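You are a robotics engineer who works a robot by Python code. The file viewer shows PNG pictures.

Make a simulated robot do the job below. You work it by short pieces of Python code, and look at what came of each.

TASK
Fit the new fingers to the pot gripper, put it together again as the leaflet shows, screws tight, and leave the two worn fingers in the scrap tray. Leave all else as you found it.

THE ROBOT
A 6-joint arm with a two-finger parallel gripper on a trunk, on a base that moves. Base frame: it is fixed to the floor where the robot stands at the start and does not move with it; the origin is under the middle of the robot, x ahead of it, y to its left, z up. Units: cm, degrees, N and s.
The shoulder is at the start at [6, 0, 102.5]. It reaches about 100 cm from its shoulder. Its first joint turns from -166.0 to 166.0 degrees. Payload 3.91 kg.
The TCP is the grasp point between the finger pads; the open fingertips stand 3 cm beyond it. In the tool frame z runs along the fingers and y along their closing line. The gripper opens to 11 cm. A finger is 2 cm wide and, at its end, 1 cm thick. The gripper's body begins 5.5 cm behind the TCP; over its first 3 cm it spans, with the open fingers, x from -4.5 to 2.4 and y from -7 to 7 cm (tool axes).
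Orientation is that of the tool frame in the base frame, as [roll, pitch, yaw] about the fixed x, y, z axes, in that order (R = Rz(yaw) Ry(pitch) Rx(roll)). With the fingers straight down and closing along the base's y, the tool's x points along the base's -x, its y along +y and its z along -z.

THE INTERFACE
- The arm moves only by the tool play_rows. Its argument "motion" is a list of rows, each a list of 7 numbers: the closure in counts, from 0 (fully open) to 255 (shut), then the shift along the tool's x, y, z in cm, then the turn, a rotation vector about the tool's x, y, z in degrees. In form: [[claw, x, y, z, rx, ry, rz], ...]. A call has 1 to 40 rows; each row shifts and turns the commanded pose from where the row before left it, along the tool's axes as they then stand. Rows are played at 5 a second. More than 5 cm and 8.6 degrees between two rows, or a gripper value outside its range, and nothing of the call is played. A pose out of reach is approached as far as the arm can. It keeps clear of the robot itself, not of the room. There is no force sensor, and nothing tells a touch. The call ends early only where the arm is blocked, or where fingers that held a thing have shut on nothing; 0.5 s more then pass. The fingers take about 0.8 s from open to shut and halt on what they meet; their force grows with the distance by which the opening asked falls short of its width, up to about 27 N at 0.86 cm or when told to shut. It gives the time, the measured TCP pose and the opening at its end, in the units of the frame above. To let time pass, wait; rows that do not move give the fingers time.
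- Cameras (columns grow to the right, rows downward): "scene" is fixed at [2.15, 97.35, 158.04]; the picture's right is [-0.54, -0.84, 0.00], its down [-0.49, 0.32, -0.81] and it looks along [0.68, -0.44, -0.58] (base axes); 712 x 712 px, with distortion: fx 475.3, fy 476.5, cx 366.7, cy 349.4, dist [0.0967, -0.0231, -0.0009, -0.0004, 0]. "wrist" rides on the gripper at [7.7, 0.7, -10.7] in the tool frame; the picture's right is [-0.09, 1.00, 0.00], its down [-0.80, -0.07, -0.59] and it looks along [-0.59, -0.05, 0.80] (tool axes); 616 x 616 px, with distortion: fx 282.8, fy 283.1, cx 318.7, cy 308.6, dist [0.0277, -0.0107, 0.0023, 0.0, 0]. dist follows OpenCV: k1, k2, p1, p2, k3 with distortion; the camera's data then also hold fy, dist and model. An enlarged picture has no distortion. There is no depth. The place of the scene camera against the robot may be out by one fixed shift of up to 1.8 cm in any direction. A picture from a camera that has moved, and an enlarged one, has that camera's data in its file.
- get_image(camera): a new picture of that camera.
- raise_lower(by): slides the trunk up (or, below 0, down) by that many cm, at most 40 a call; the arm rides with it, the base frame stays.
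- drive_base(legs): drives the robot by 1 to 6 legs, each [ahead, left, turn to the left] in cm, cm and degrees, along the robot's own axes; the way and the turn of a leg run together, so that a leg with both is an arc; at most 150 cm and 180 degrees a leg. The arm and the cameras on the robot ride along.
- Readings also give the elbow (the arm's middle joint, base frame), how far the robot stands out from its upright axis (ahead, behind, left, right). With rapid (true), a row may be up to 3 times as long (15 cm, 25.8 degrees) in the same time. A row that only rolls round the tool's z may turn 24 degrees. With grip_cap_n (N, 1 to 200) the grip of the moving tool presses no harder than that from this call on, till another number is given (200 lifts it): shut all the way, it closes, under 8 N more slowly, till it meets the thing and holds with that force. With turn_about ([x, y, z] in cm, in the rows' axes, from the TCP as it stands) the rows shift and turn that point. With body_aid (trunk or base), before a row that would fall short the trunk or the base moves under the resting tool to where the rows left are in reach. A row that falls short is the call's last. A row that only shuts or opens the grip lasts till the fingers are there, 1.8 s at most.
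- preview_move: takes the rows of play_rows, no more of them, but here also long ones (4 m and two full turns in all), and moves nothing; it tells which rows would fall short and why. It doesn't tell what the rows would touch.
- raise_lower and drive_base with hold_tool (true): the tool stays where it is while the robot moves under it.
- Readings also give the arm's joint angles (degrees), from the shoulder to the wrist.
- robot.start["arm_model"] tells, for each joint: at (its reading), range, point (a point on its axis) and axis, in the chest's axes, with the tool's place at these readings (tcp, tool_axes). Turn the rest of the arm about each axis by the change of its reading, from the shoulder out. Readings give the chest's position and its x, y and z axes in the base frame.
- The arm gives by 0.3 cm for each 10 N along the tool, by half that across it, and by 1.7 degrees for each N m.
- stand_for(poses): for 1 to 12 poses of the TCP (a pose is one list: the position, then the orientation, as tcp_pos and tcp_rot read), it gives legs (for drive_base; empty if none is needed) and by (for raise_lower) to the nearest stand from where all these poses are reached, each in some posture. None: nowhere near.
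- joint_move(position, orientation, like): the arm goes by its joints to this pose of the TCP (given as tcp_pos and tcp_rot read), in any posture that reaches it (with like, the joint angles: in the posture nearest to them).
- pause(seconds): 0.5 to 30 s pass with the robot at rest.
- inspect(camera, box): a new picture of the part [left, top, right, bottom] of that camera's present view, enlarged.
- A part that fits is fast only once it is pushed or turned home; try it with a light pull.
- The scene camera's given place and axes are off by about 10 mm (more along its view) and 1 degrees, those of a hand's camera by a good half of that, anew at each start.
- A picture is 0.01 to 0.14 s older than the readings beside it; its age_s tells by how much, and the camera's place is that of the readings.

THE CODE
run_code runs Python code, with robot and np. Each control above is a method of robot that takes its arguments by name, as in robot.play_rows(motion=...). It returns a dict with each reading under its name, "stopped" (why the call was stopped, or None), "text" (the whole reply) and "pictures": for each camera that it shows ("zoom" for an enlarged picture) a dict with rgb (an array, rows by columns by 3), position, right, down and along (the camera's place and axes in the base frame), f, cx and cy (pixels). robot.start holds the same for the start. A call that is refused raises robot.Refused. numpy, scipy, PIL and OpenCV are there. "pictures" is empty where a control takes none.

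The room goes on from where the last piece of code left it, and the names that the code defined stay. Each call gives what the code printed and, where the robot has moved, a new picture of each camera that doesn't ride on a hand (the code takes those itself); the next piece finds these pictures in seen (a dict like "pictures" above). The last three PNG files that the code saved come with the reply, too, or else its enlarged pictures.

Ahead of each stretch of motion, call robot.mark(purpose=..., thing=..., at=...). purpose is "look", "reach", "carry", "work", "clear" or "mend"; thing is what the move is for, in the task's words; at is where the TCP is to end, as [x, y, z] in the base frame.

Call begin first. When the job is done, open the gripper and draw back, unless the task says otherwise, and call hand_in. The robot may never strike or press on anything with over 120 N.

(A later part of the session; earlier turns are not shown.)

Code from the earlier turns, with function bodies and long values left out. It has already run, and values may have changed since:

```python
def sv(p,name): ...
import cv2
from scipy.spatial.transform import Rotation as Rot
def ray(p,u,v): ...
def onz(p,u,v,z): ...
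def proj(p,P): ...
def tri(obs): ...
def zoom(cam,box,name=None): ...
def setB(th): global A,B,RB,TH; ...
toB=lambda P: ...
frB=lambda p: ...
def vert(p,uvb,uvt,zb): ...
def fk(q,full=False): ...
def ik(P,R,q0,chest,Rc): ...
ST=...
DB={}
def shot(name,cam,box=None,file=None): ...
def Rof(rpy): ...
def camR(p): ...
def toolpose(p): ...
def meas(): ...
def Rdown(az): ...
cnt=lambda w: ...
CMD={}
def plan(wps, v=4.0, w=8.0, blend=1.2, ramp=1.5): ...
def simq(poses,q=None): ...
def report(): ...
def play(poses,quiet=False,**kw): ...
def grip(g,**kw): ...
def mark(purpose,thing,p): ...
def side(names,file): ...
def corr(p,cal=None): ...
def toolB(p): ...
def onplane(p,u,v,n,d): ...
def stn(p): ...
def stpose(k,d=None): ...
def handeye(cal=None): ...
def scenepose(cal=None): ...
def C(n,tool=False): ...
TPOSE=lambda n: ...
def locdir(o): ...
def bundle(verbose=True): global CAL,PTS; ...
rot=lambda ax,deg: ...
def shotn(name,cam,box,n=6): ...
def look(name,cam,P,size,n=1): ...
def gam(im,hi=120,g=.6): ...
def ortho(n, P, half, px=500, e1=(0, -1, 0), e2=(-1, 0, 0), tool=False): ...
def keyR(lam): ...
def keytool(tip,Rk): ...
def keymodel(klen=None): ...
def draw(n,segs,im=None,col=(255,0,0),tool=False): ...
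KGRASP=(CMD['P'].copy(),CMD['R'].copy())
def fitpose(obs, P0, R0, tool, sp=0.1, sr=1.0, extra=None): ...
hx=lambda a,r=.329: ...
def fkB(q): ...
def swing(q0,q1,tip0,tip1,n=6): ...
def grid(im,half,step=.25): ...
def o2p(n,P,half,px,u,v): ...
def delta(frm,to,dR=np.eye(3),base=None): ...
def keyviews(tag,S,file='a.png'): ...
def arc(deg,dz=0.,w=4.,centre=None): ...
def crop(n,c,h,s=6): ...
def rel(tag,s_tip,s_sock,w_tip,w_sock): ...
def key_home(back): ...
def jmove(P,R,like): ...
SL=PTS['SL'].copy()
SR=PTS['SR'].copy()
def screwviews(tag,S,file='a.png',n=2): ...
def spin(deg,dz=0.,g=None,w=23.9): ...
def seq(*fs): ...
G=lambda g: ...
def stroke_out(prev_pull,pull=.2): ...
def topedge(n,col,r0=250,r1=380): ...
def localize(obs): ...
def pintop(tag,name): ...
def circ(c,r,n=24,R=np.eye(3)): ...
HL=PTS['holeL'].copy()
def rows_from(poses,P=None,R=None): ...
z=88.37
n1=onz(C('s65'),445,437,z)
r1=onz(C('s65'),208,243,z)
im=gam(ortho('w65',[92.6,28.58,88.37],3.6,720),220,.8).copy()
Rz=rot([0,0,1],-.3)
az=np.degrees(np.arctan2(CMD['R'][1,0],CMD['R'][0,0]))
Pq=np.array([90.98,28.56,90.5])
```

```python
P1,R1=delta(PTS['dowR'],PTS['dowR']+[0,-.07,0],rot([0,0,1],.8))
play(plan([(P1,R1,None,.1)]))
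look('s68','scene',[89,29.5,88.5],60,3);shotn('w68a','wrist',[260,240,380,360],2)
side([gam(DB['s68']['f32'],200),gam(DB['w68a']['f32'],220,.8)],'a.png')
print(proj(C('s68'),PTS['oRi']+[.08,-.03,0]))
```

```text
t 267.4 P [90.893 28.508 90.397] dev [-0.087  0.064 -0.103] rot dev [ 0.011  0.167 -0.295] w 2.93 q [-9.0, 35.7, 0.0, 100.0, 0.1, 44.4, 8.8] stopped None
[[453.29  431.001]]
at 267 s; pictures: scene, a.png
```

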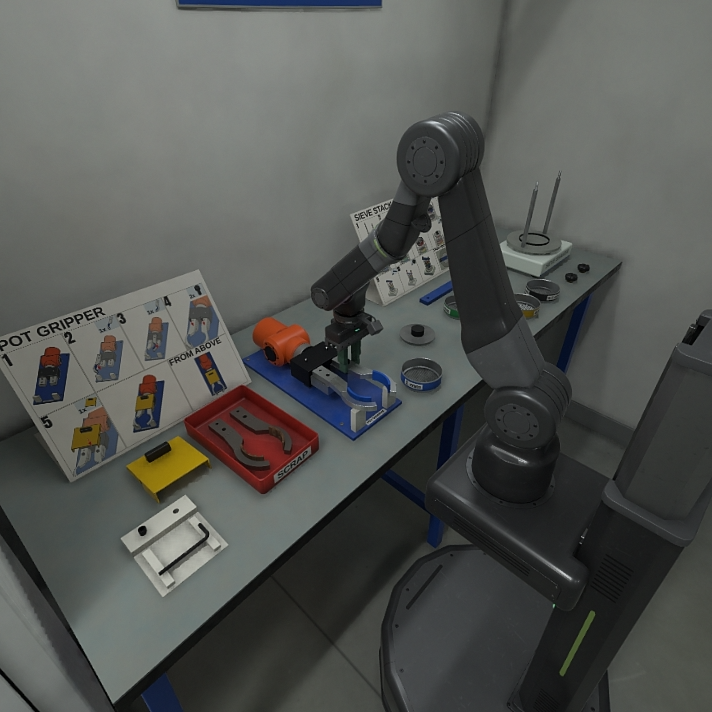

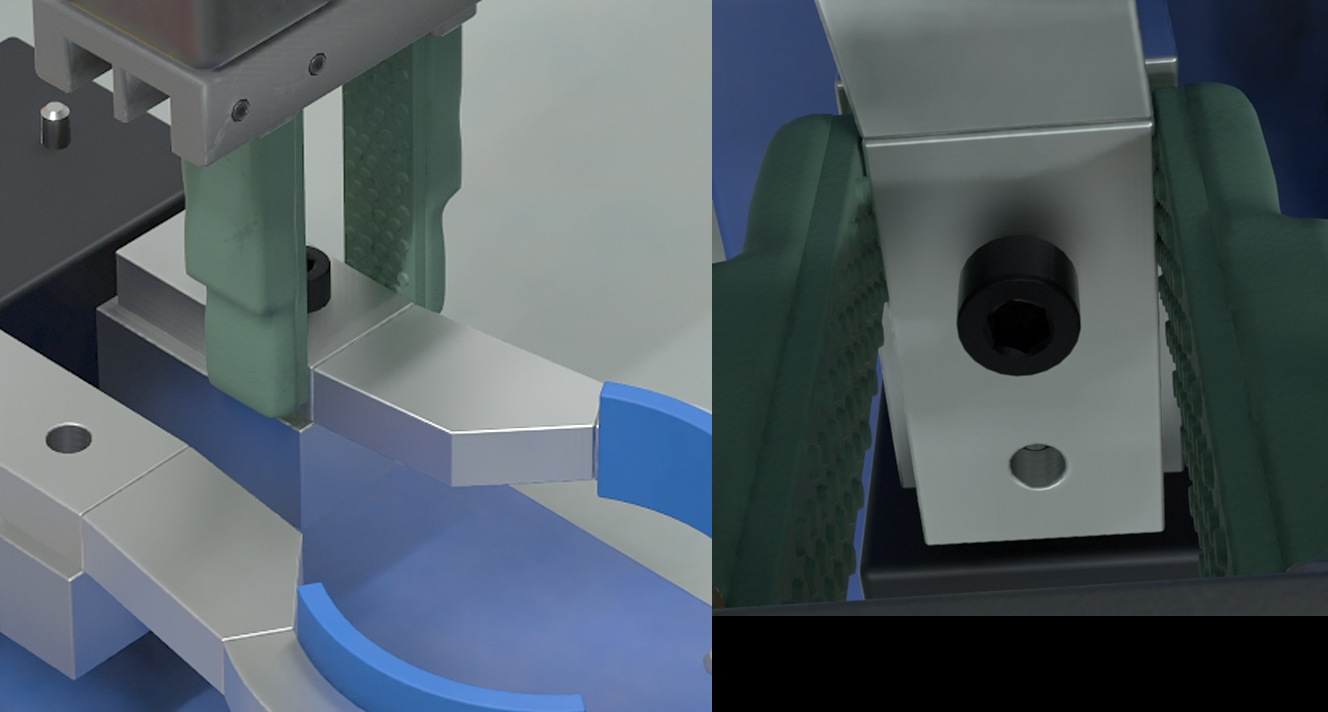

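```python
Ps=np.array([91.78,28.52,91.72])
mark('work','right screw',Ps)
play(seq(G(cnt(3.8)),lambda:plan([(CMD['P']+[.2,0,1.2],None,None,1),(Ps,None,None,.7)],blend=.5)))
screwviews('69',SR,'b.png',n=3)
play(seq(G(255),lambda:spin(-150,-.03,w=19)))
screwviews('70',SR,'a.png',n=3)
side([grid(gam(ortho(n,[0,0,2.4],.9,360,(0,1,0),(-1,0,0),True),40),.9) for n in('w69','w70')],'c.png')
```

```text
t 268.9 P [91.598 28.524 91.621] dev [-0.182  0.004 -0.099] rot dev [-0.029  0.293 -0.27 ] w 3.84 q [-8.9, 35.0, 0.0, 98.3, 0.1, 46.9, 8.7] stopped None
t 271.6 P [91.767 28.67  91.569] dev [-0.013  0.15  -0.121] rot dev [-0.402  0.207 -0.09 ] w 1.17 q [-9.1, 35.2, 0.0, 98.3, -0.4, 46.6, 159.0] stopped None
at 272 s; pictures: scene, b.png, a.png, c.png
```

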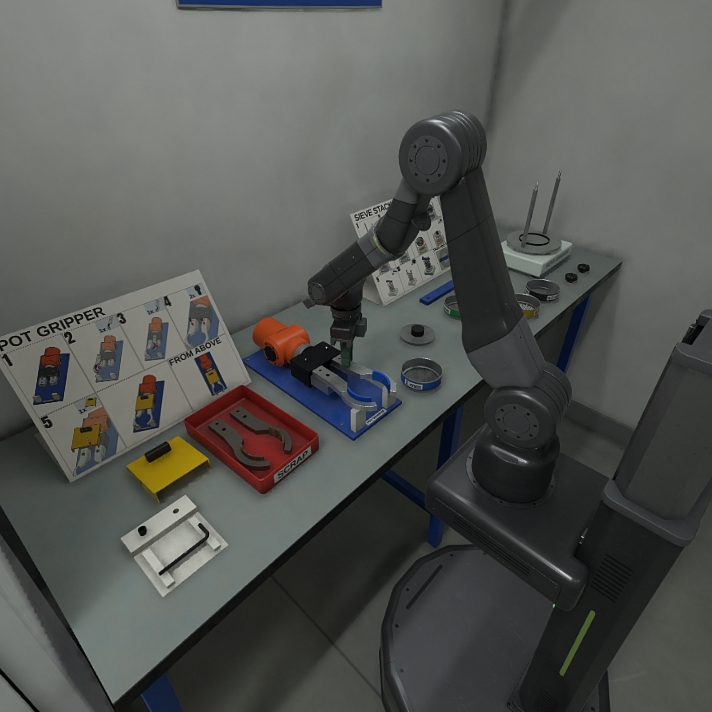

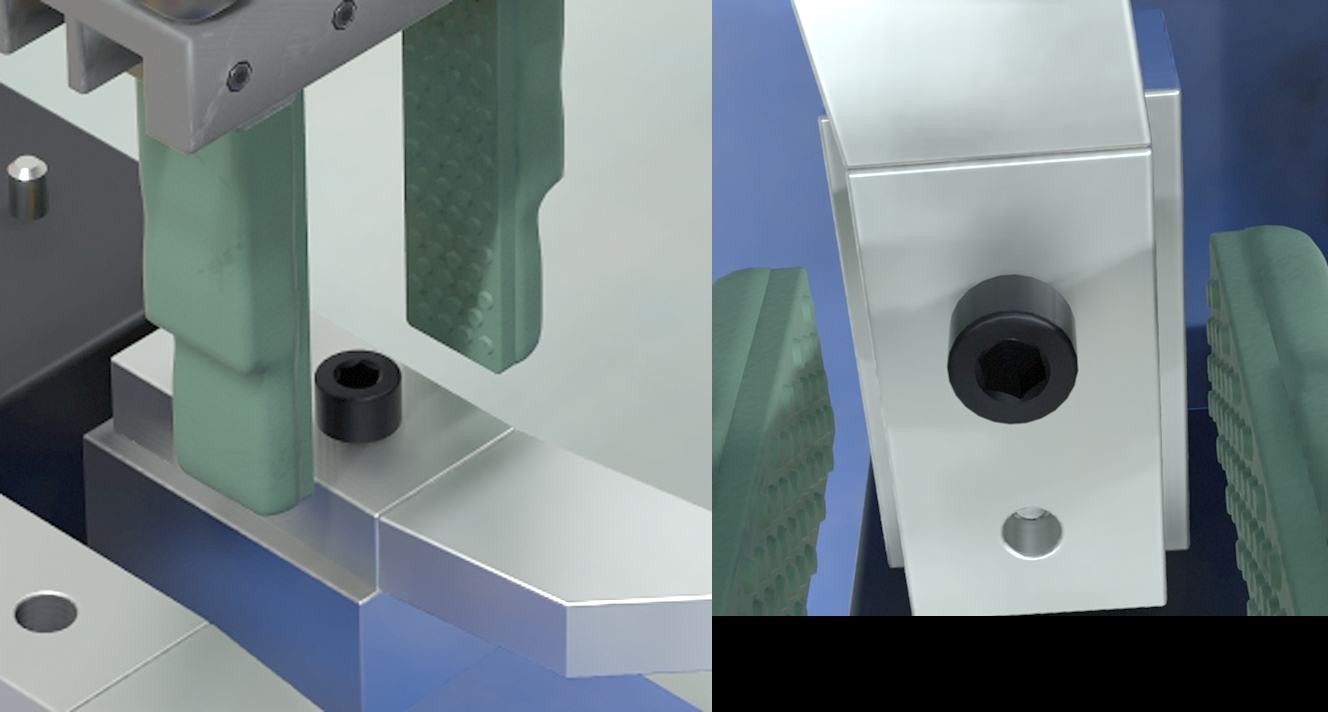

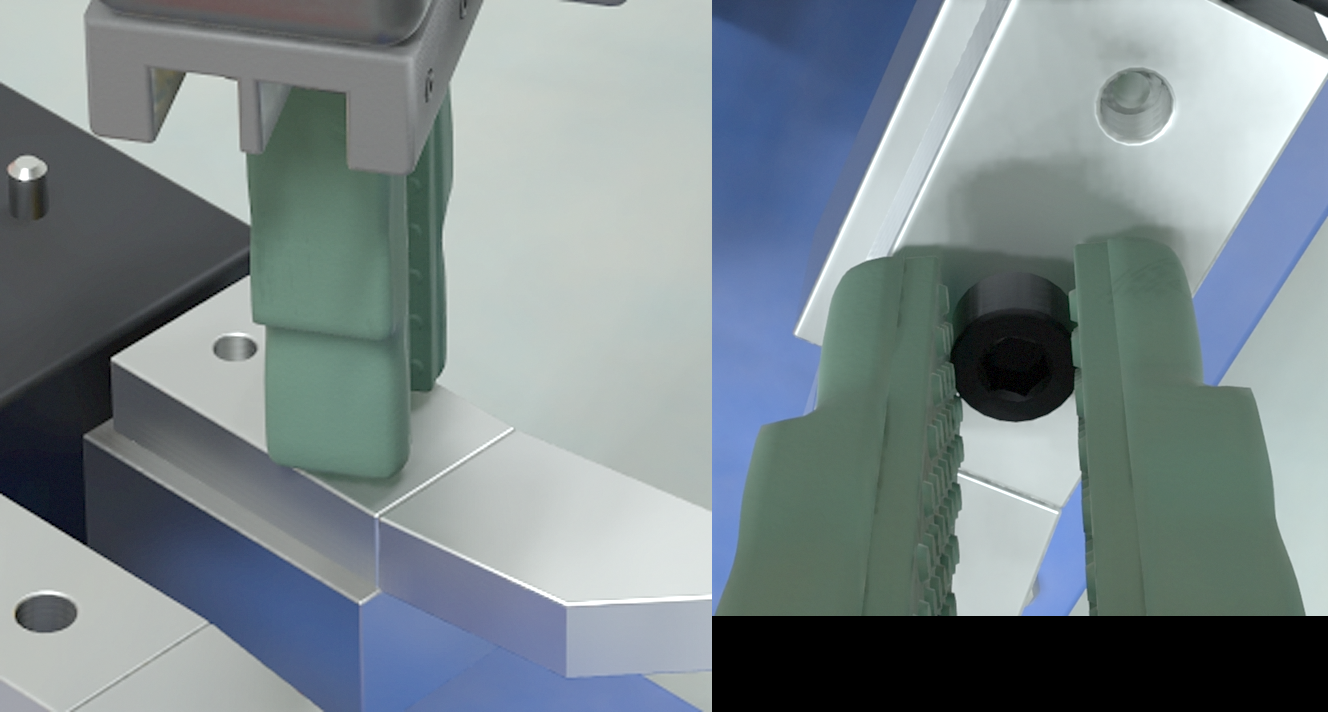

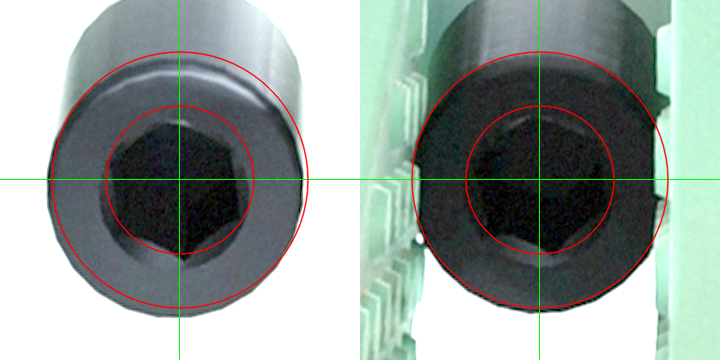

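```python
play(seq(G(cnt(2.6)),lambda:spin(115,0,w=23)))
screwviews('71',SR,'a.png',n=5)
side([grid(gam(ortho(n,PTS['SR'],.9,360),60),.9) for n in('s11','s69','s71')]+[grid(gam(ortho('w71',PTS['SR'],.9,360),60),.9)],'b.png')
```

```text
t 273.7 P [91.668 28.599 91.478] dev [-0.112  0.079 -0.212] rot dev [ 0.039 -0.012  0.188] w 2.59 q [-8.9, 35.0, 0.0, 98.4, 0.0, 46.5, 43.3] stopped None
at 274 s; pictures: scene, a.png, b.png
```

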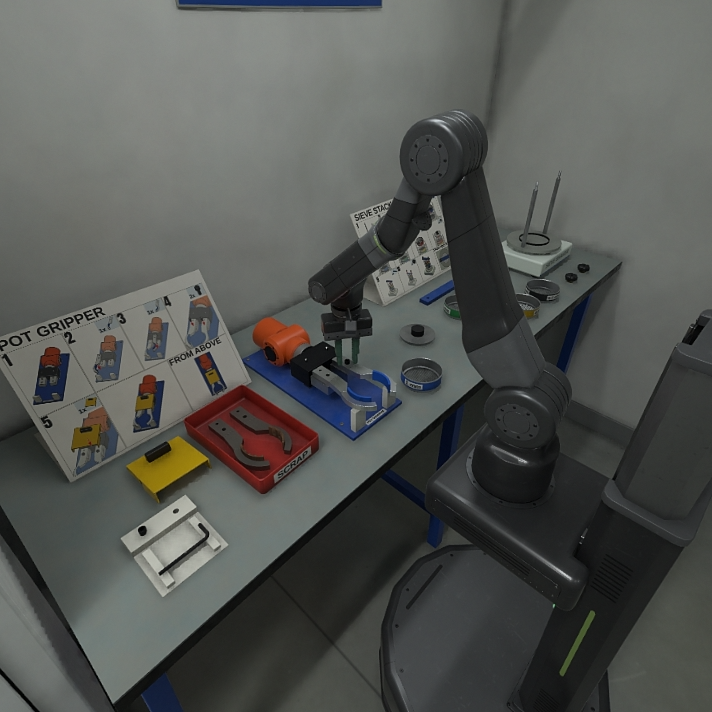

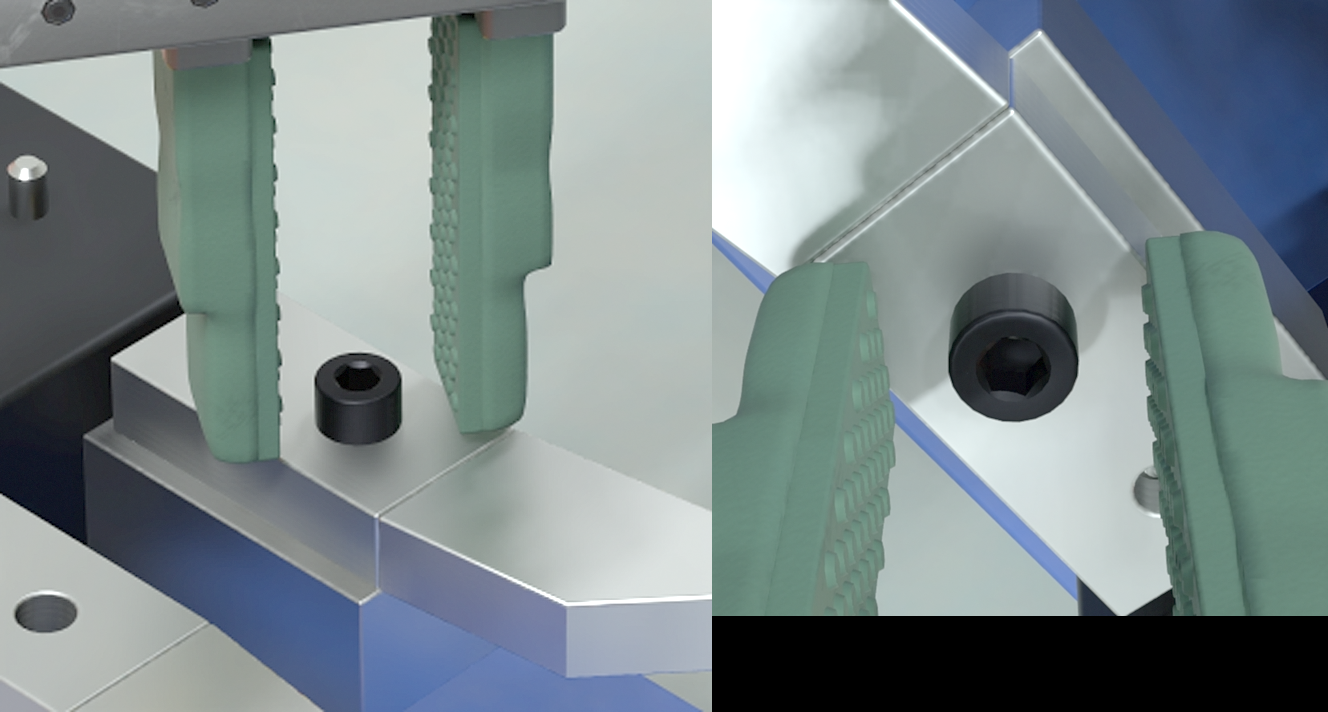

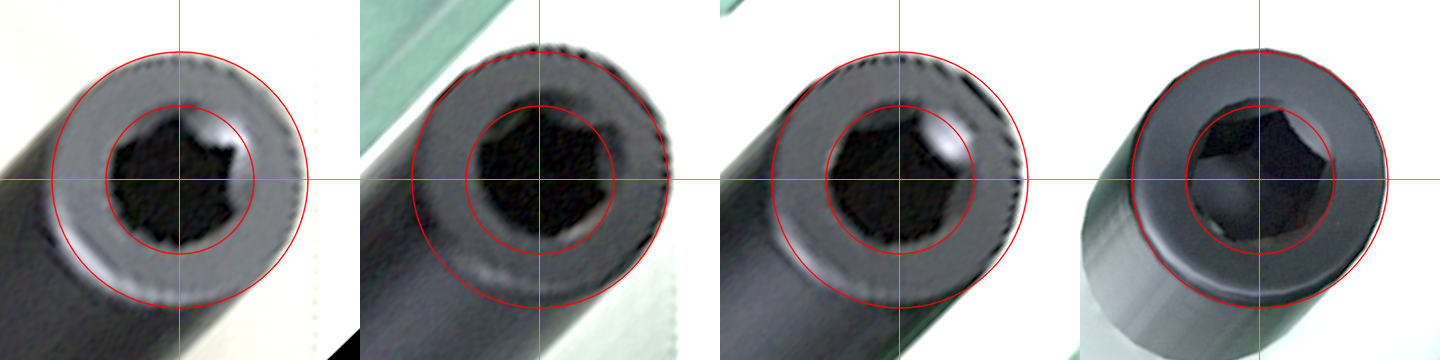

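```python
def headz(n,S):
    # height of the head's far top edge and near bottom edge against the model, from the scene camera
    from scipy.ndimage import map_coordinates as mc
    c=C(n);g=DB[n]['f32'].mean(2);v=S-c['position'];az=np.arctan2(v[1],v[0]);out=[]
    for sgn,dz in((1,0),(-1,-.8)):
        zs=np.linspace(-.2,.2,81);prof=0
        for da in np.radians(np.linspace(-45,45,19)):
            p=S+sgn*.63*np.array([np.cos(az+da),np.sin(az+da),0])+np.outer(zs+dz,[0,0,1]);uv=proj(c,p);prof=prof+mc(g,[uv[:,1],uv[:,0]],order=1)
        d=np.clip(sgn*np.gradient(prof),0,None)**3;out.append((d*zs).sum()/d.sum())
    return np.array(out)
for n in('s11','s65a','s69','s71'): print(n,headz(n,PTS['SR']))
for n in('sL','s16L'): print(n,headz(n,PTS['SL']))
```

```text
s11 [ 0.    -0.002]
s65a [0.051 0.038]
s69 [0.051 0.036]
s71 [0.002 0.001]
sL [0.012 0.011]
s16L [0.041 0.03 ]
at 274 s; pictures: none, as the robot has not moved
```

```python
CMD['P']=CMD['P']+[-.02,.05,-.09]
Pg=HL+[.07,-.06,3.7]
mark('reach','left screw',Pg)
P0=CMD['P'].copy()
ps=plan([(P0+[0,0,1.3],None,None,1.5),(P0+[0,1.5,4],None,None,3.5),(Pg+[0,-3,7],Rdown(255),None),(Pg+[0,0,2.5],Rdown(258),None,3),(Pg,None,None,1.2)],v=4.7,w=8.4,blend=.8)
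print(simq(ps)[1]);play(ps)
screwviews('72',HL+[0,0,.7])
P,R=TPOSE('w72');print(P-HL)
```

```text
5.282862114682942e-10
t 278.9 P [89.69  81.751 85.202] dev [ 0.071  0.04  -0.069] rot dev [-0.156 -0.048 -0.472] w 2.59 q [-57.3, 64.8, 0.0, 49.5, -0.1, 65.8, -20.1] stopped None
[ 0.106 -0.028  3.702]
at 279 s; pictures: scene, a.png
```

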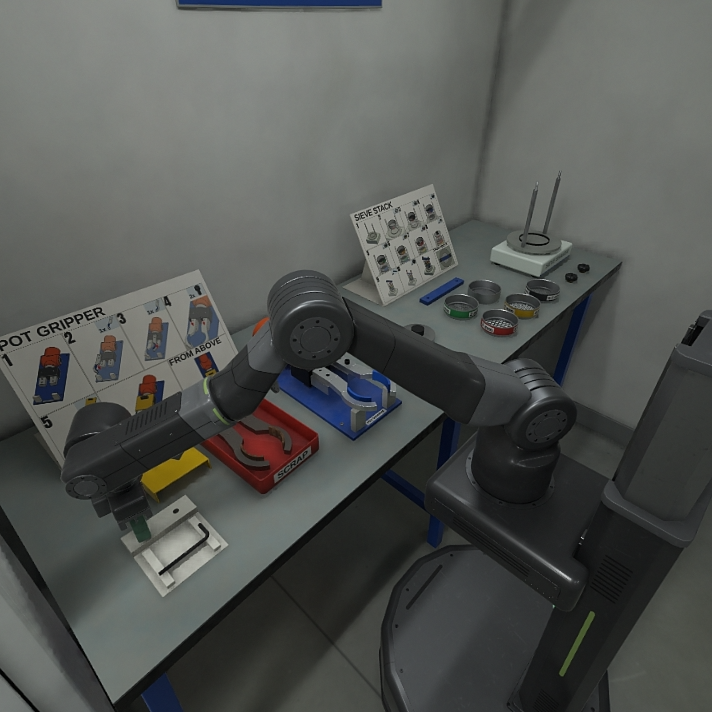

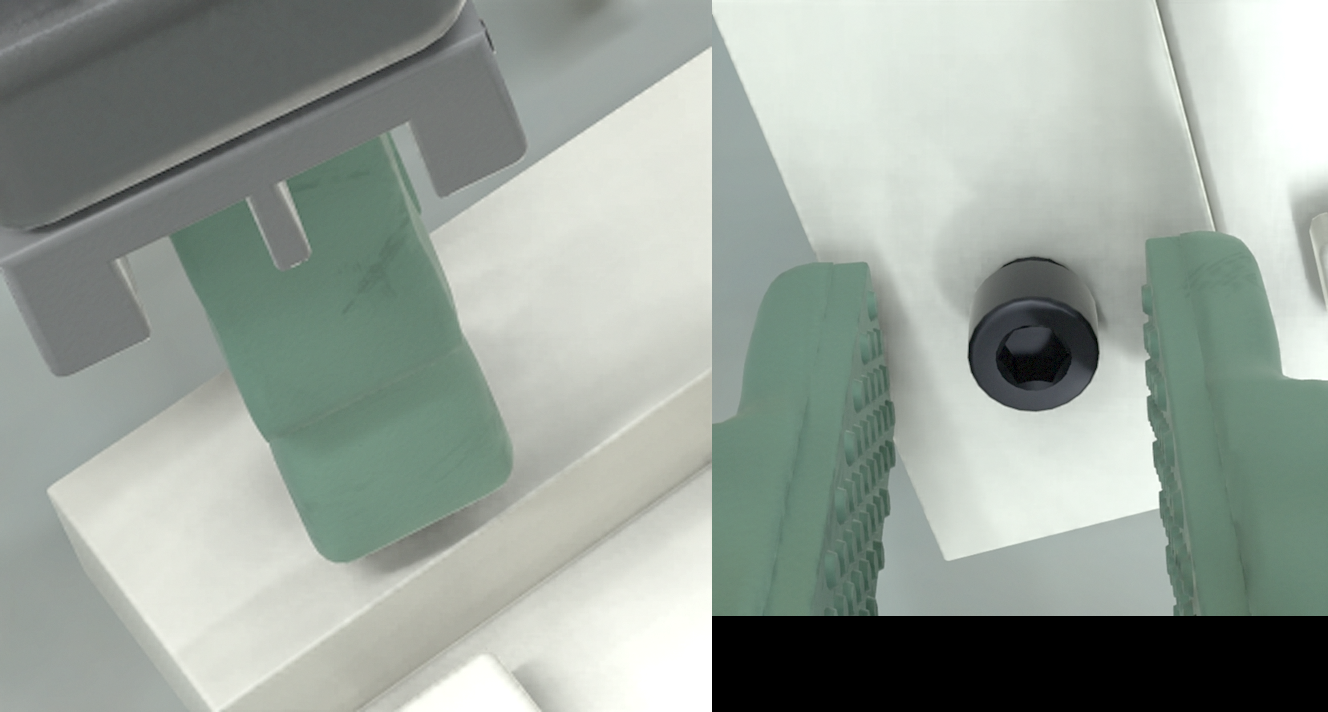

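```python
h=onplane(C('w72',True),321.5,355,[0,0,1],2.4);print(h)
P1=CMD['P']+CMD['R']@[h[0],h[1],.1]
play([(P1,CMD['R'],cnt(2.2)),(P1,CMD['R'],255)])
shotn('w73','wrist',[265,215,375,325],2)
mark('carry','left screw',[91.76,34.99,92])
P0=CMD['P'].copy();Ph=np.array([91.80,34.95,93.85])
ps=plan([(P0+[0,0,1.7],None,None,1.2),(P0+[0,-2,7],Rdown(266),None,3.5),([91.5,48,96],Rdown(335),None),(Ph+[0,3,2],Rdown(360),None),(Ph+[0,0,1],Rdown(365.5),None,2.5),(Ph,None,None,1.0)],v=4.7,w=8.4,blend=.8)
print(simq(ps)[1]);play(ps)
screwviews('74',SL,n=3);side([gam(DB['w73']['f32'],150)],'b.png')
```

```text
[0.085 0.197 2.4  ]
t 279.9 P [89.312 81.648 85.104] dev [-0.096 -0.02  -0.066] rot dev [ 0.041 -0.223  0.003] w 1.23 q [-57.5, 64.5, 0.0, 50.4, -0.2, 64.9, -20.3] stopped None
4.2112832649462537e-10
t 284.4 P [91.789 34.854 93.789] dev [-0.011 -0.096 -0.061] rot dev [-0.212 -0.084 -0.059] w 1.23 q [-17.1, 33.1, 0.0, 96.4, -0.2, 50.3, -168.0] stopped None
at 284 s; pictures: scene, a.png, b.png
```

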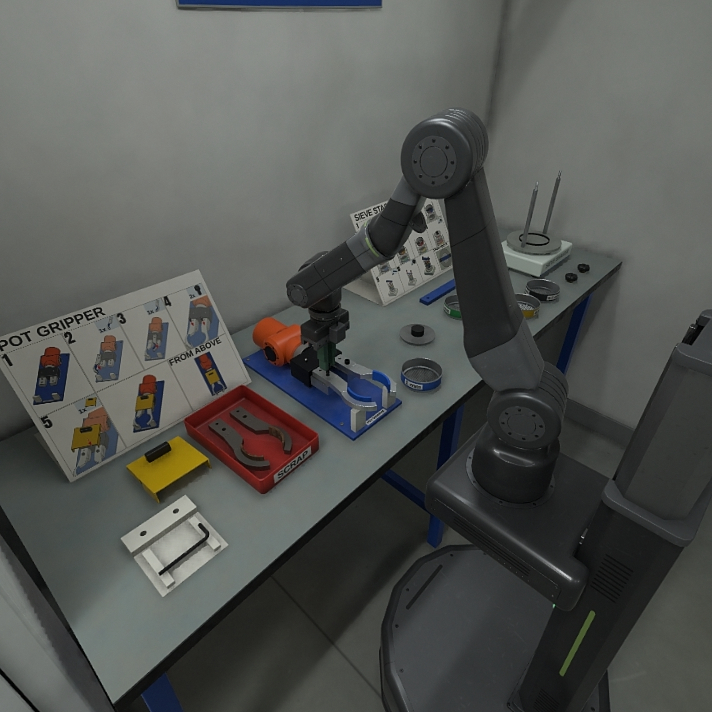

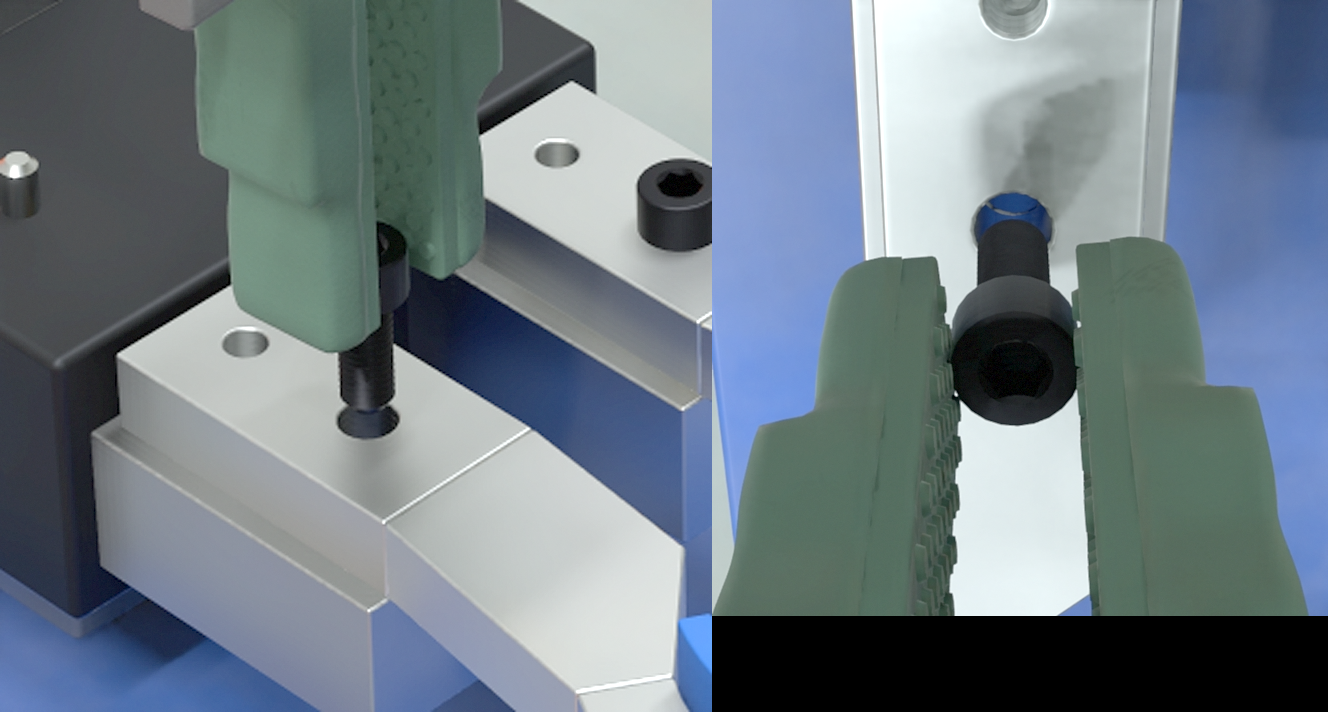

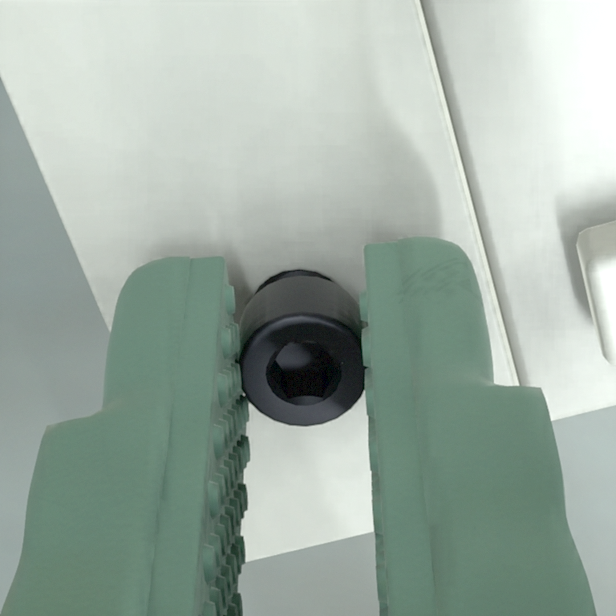

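```python
d=rel('74',(367,394),(368,420),(300,251),(301,228))
P0=CMD['P'].copy();dz=d[2]+1.39
play(plan([(P0+[-.01,-.02,-.4],None,None,.6),(P0+[-.01,-.02,-dz],None,None,.5)],blend=.5))
screwviews('75',SL,'a.png',n=3);print(topedge('s75',392),topedge('s28',392))
if abs(topedge('s75',392)-320)<4:
    mark('work','left screw',CMD['P']-[0,0,.6])
    play(seq(lambda:spin(-337,-.117-.04,w=22.5),G(cnt(2.1)),lambda:spin(338,.14,w=22.6)))
    screwviews('76',SL,'b.png',n=3);print(topedge('s76',392),CMD['P'])
```

```text
tip-socket [-0.032  0.017  0.513] [0.059, 0.059] [0.052, 0.052]
t 285.8 P [91.739 34.839 92.103] dev [-0.051 -0.091  0.156] rot dev [-0.113 -0.203 -0.131] w 1.23 q [-17.1, 34.9, 0.0, 97.3, -0.2, 47.5, -168.0] stopped None
319.4999998509884 321.58333361148834
t 293.1 P [91.698 34.915 91.79 ] dev [-0.092 -0.015 -0.14 ] rot dev [ 0.045  0.004 -0.1  ] w 2.13 q [-17.0, 35.1, 0.0, 97.3, 0.0, 47.3, -169.4] stopped None
325.61111092567444 [91.79 34.93 91.93]
at 293 s; pictures: scene, a.png, b.png
```

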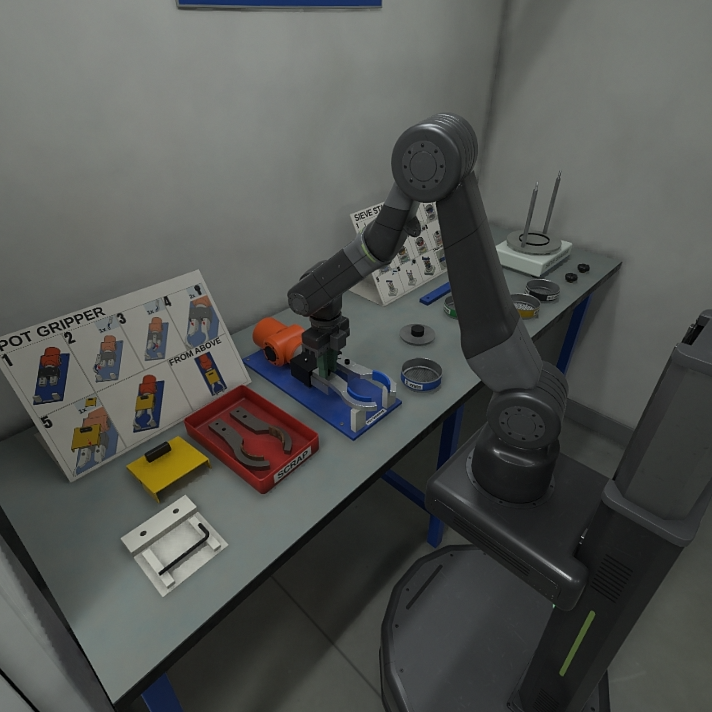

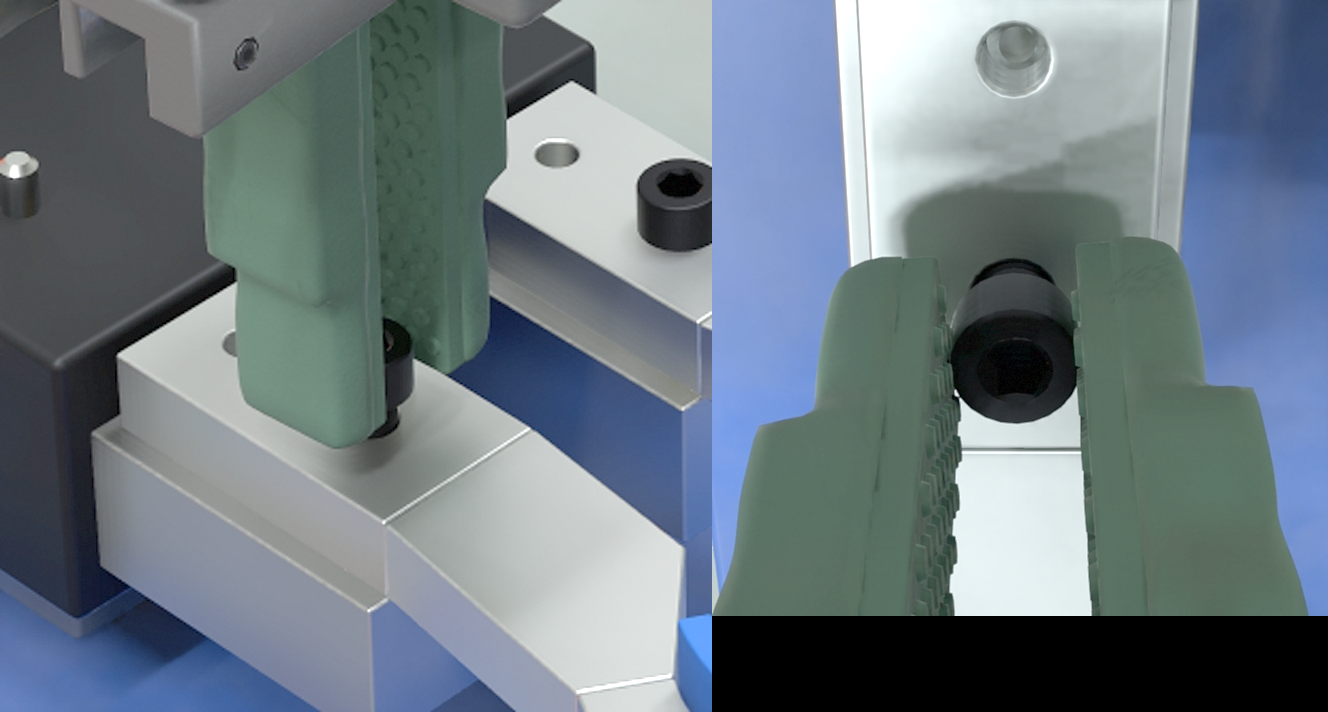

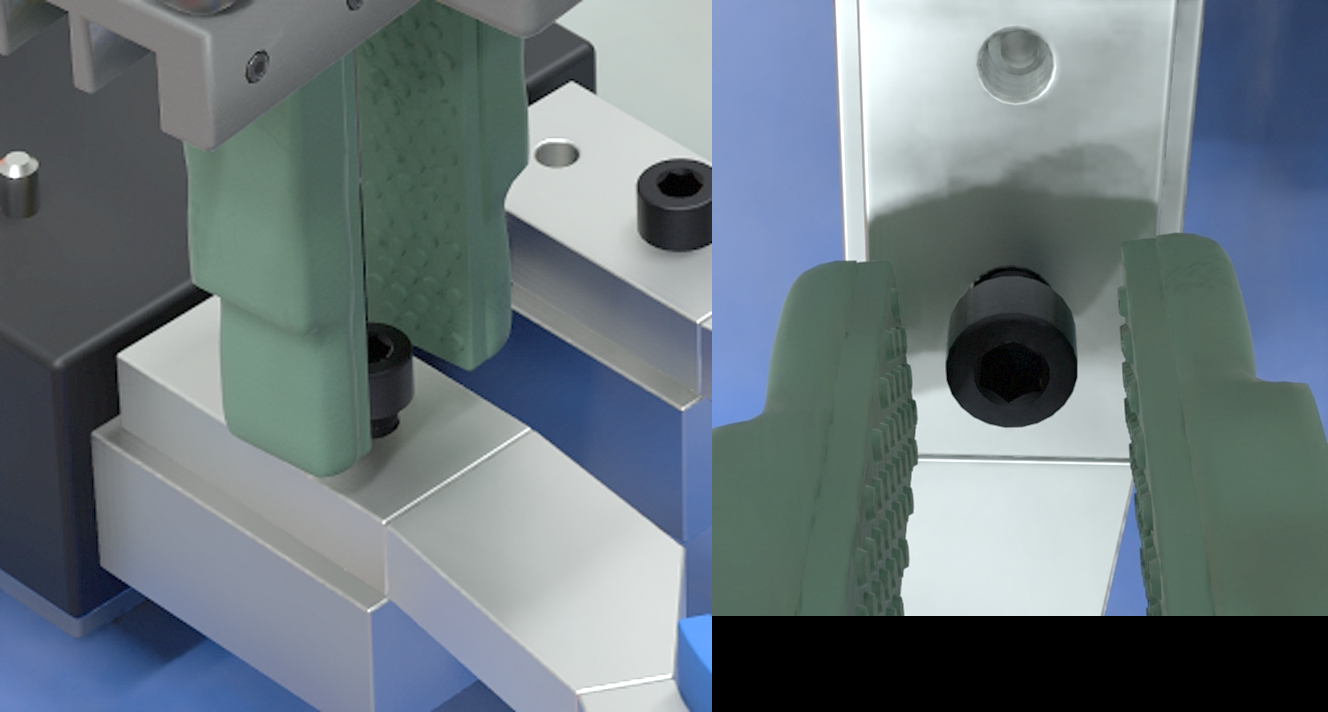

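```python
for i in range(4):
    fs=[(lambda:[(CMD['P']+[0,.04,.04],CMD['R'],255)]) if False else G(255),lambda:[(p+np.array([0,.04,0])*(i==0),r,g) for p,r,g in spin(-338,-.11,w=22.6)],G(cnt(2.1))]
    fs+=[lambda:spin(338,.07,w=22.6)] if i<3 else [lambda:spin(135,.04,w=22.6)]
    play(seq(*fs))
screwviews('77',SL,'a.png',n=5);print(headz('s77',PTS['SL']),topedge('s77',392))
side([grid(gam(ortho(n,PTS['SL'],.9,360),60),.9) for n in('sL','s77','w77')],'b.png')
```

```text
t 300.6 P [91.756 35.006 91.871] dev [-0.034  0.036 -0.018] rot dev [ 0.003 -0.137 -0.2  ] w 2.08 q [-17.1, 35.2, 0.0, 97.4, -0.1, 47.2, -169.0] stopped None
t 308.3 P [91.795 34.973 91.818] dev [ 0.005  0.003 -0.032] rot dev [-0.391  0.044 -0.179] w 2.09 q [-17.2, 35.4, 0.0, 97.3, -0.4, 47.4, -168.6] stopped None
t 316.1 P [91.704 35.08  91.697] dev [-0.086  0.11  -0.113] rot dev [ 0.097  0.273 -0.203] w 2.09 q [-17.1, 35.3, 0.0, 97.2, 0.1, 47.6, -169.1] stopped None
t 321.8 P [91.805 34.983 91.713] dev [ 0.015  0.013 -0.027] rot dev [0.055 0.111 0.197] w 2.09 q [-17.0, 35.4, 0.0, 97.2, 0.2, 47.4, 33.4] stopped None
[0.052 0.035] 247.30188739299774
at 322 s; pictures: scene, a.png, b.png
```

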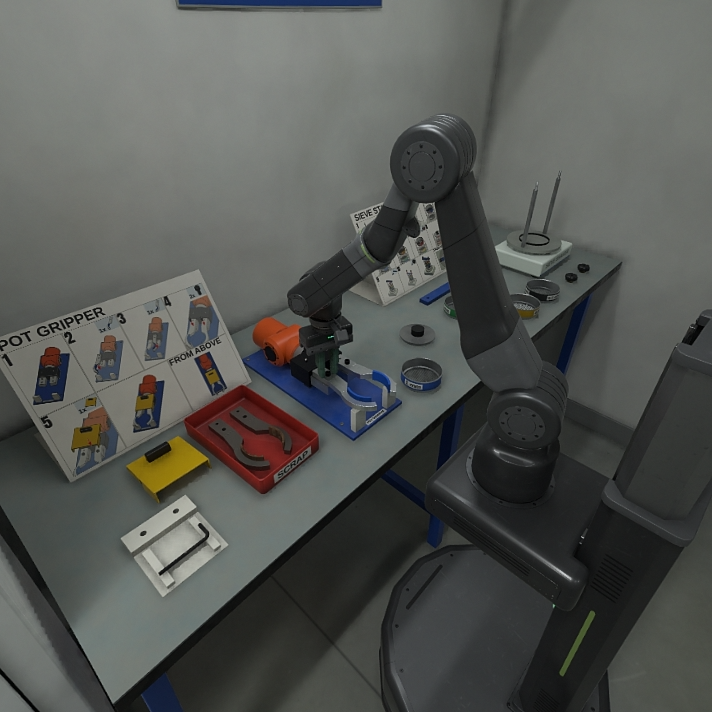

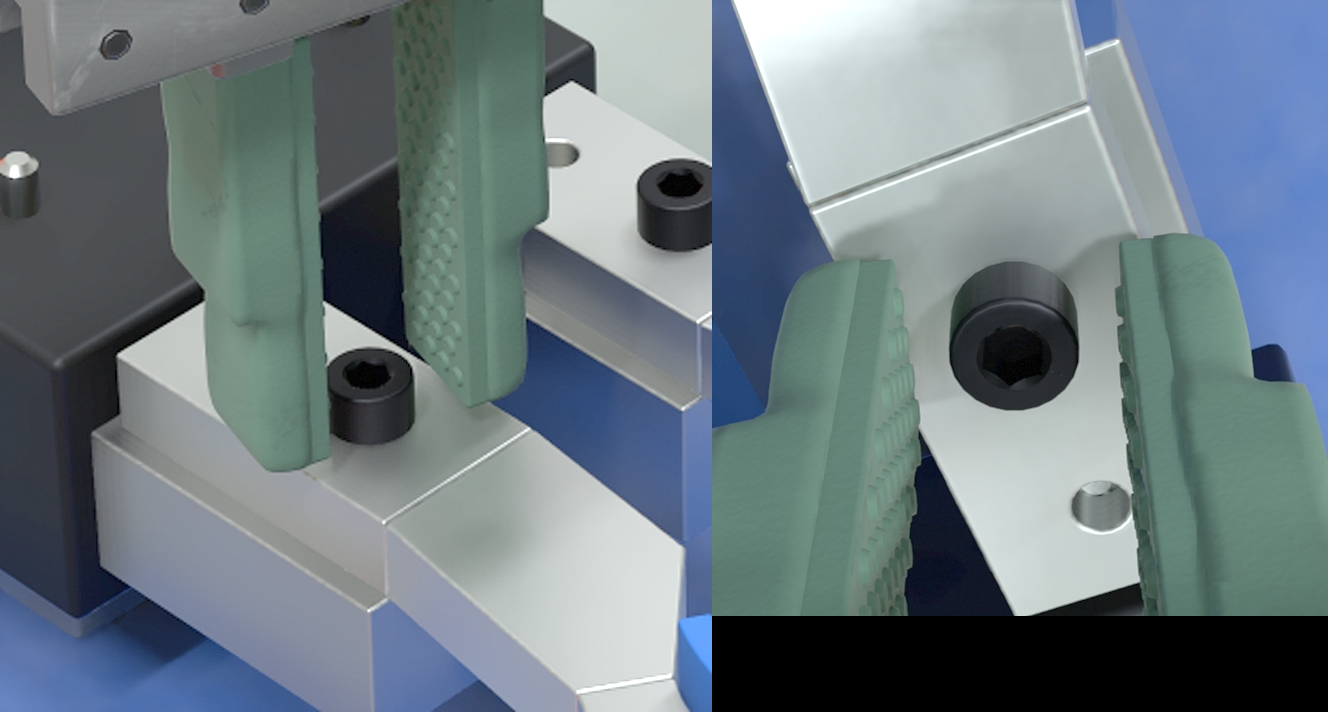

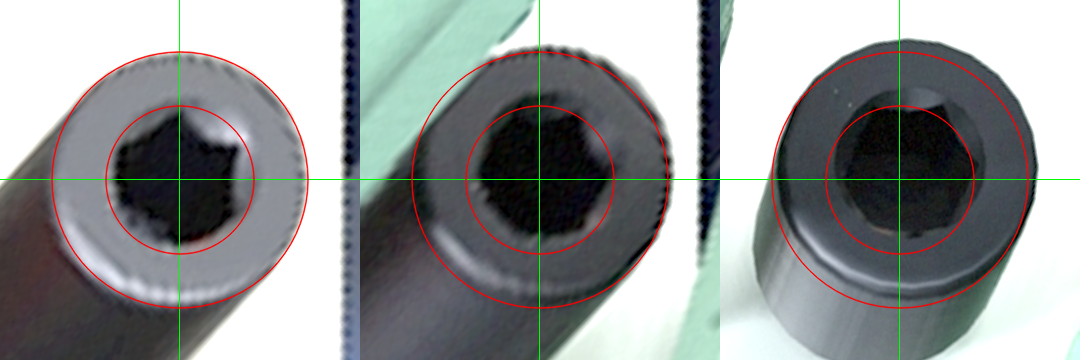

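```python
play(seq(lambda:[(CMD['P']+[0,0,-.08],CMD['R'],CMD['g'])],G(255),lambda:spin(-130,-.03,w=19)))
shotn('w78','wrist',[265,215,375,325],4)
mark('clear','left screw',CMD['P']+[0,0,5])
grip(cnt(2.2))
shotn('w79','wrist',[265,215,375,325],6)
look('s79k','scene',[81.5,79,81.4],80,3)
side([grid(gam(ortho('w79',PTS['SL'],.9,360),40),.9)],'b.png')
KREST=(np.array([PTS['six'][0]+3.2-.02,74.43,PTS['six'][2]-.3]),rot([0,0,1],-.3));sg=keymodel()@KREST[1].T+KREST[0]
side([draw('s79k',sg,gam(DB['s79k']['f32'],200)),draw('Z3',sg,gam(DB['Z3']['rgb'],200))],'a.png')
Pg,Rg=KGRASP
mark('reach','hex key',Pg)
P0=CMD['P'].copy()
play(plan([(P0+[0,0,1.3],None,None,1.5),(P0+[0,1,5],None,None,3.5)],blend=.8),quiet=True)
jmove(Pg-Rg[:,2]*6,Rg,[-73,55,0,83,-44,42,17])
play(plan([(Pg-Rg[:,2]*2.0,None,cnt(1.22),2)]))
shotn('w80b','wrist',[235,85,385,235],2);shotn('w80c','wrist',[265,215,375,325],2)
side([draw('w80b',sg,gam(DB['w80b']['rgb'],200)),draw('w80c',sg,gam(DB['w80c']['rgb'],200))],'c.png')
```

```text
t 324.2 P [91.87  34.983 91.666] dev [0.08  0.013 0.037] rot dev [ 0.068 -0.078 -0.181] w 1.13 q [-17.0, 35.5, 0.0, 97.4, 0.1, 47.0, 163.9] stopped None
t 324.9 P [91.686 35.029 91.459] dev [-0.104  0.059 -0.171] rot dev [ 0.114  0.137 -0.387] w 2.17 q [-17.1, 35.5, 0.0, 97.5, 0.1, 46.9, 164.1] stopped None
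[[-75.382  52.409   0.     83.211 -43.106  45.205  17.2  ]] 2.6871406201567185e-14 lowest tip on the way 86.20030818348735
t 330.2 P [76.52  81.176 88.699] dev [-0.016  0.027 -0.099] rot dev [ 0.053  0.16  -0.131] w 2.17 q [-75.4, 52.3, 0.0, 83.1, -42.9, 45.3, 17.1] stopped None
t 331.5 P [78.542 81.131 85.246] dev [ 0.006 -0.007 -0.089] rot dev [-0.056  0.15  -0.093] w 1.35 q [-73.2, 56.4, 0.0, 82.3, -45.7, 42.0, 18.7] stopped None
at 331 s; pictures: scene, b.png, a.png, c.png
```

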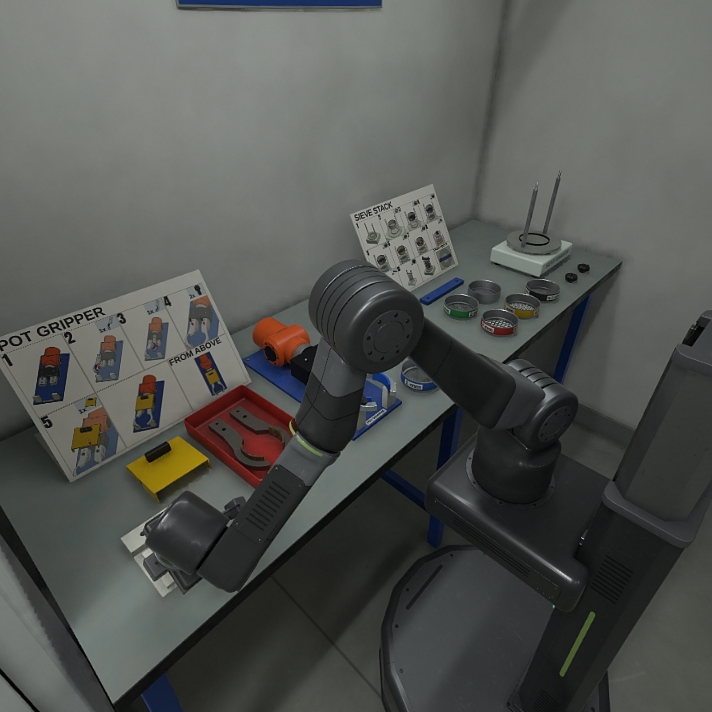

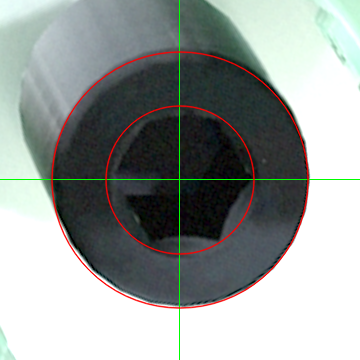

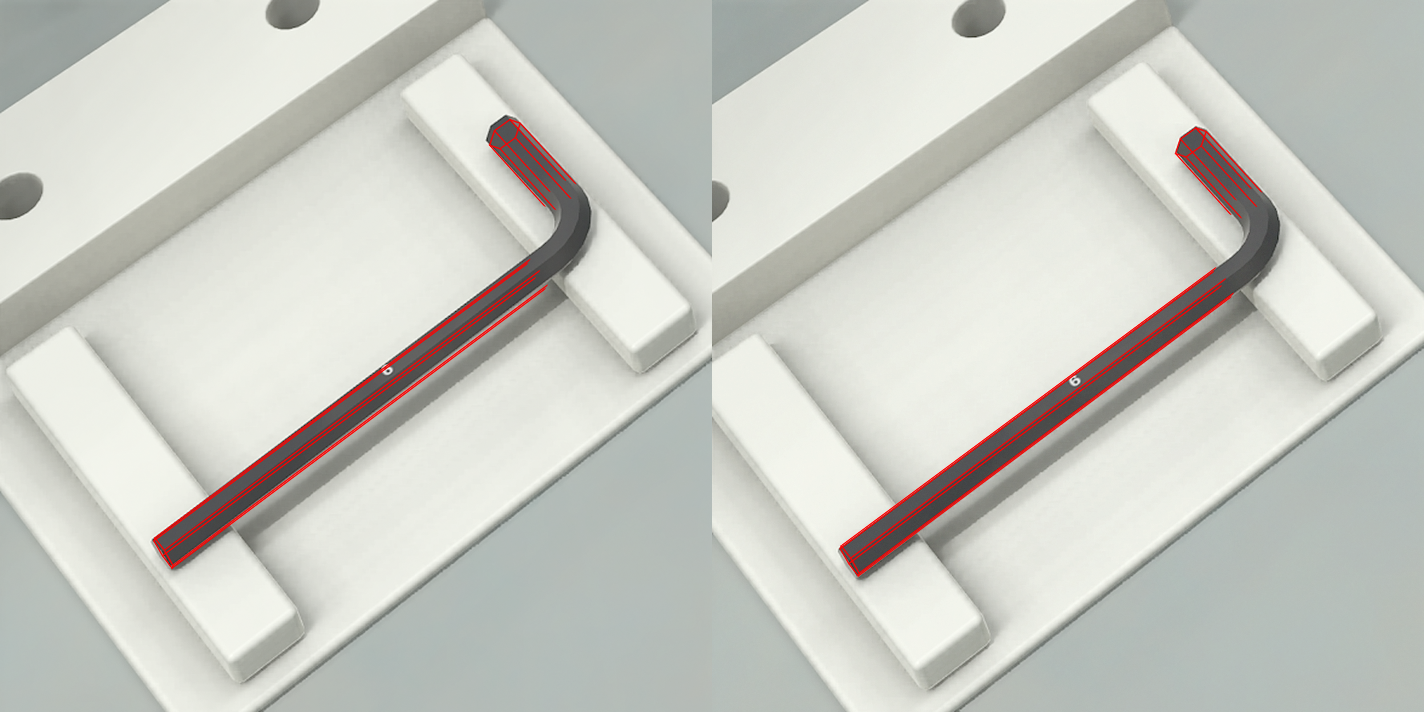

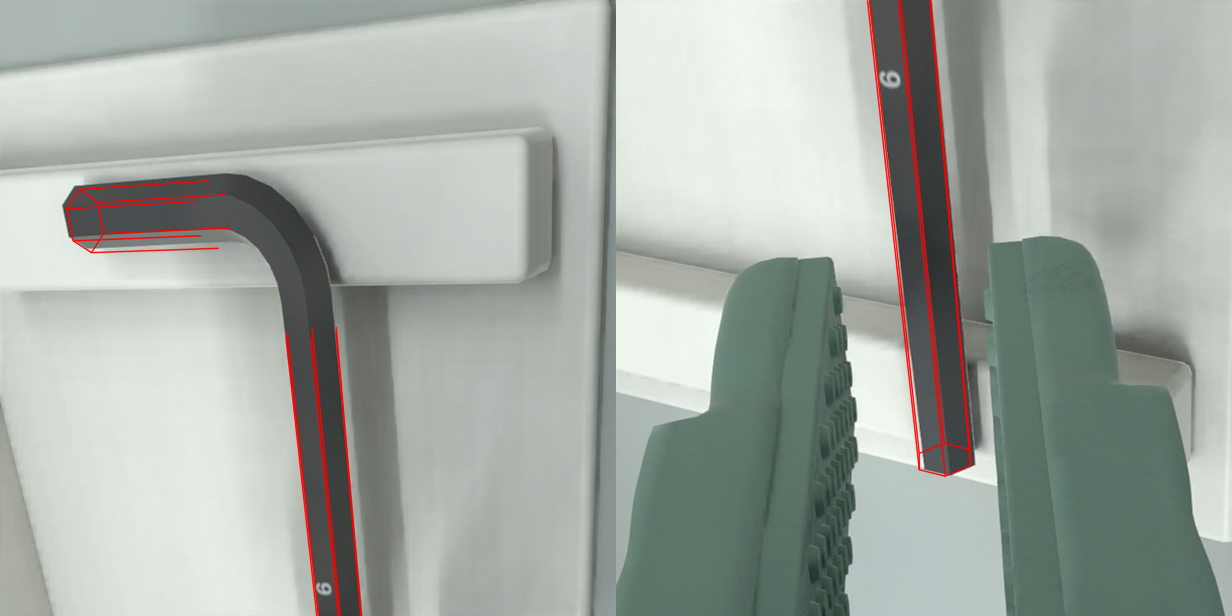

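```python
P,R=TPOSE('w80c');kc=KREST[0]+KREST[1]@[-3.2+.02,6.5,0];t=R.T@(kc-P);print(t)
Pn=CMD['P']+CMD['R']@(t-[0,.1,2.47])
play(plan([(Pn-CMD['R'][:,2]*.9,None,None,1.0),(Pn,None,None,.6)])+[(Pn,CMD['R'],255)])
KGRASP=(CMD['P'].copy(),CMD['R'].copy())
if 0.4<ST['gripper_width']<0.65:
    mark('carry','hex key',keytool(PTS['SL']+[0,0,1],keyR(-28))[0])
    play(plan([(CMD['P']+[0,0,2],None,None,1.5),(CMD['P']+[0,-4,13],None,None,4.5)]))
shotn('w81c','wrist',[265,215,375,325],2);shotn('w81b','wrist',[235,85,385,235],2);side([gam(DB['w81b']['rgb'],200),gam(DB['w81c']['rgb'],200)],'b.png')
```

```text
[0.146 0.066 4.292]
t 333.2 P [79.42  80.859 83.654] dev [-0.056 -0.127 -0.119] rot dev [-0.144  0.145  0.007] w 0.52 q [-72.1, 58.1, 0.0, 82.0, -47.1, 40.5, 19.5] stopped None
t 334.8 P [79.432 76.874 96.627] dev [-0.044 -0.113 -0.146] rot dev [-0.072  0.209 -0.109] w 0.52 q [-71.5, 42.4, 0.0, 85.9, -38.9, 49.0, 7.5] stopped None
at 335 s; pictures: scene, b.png
```

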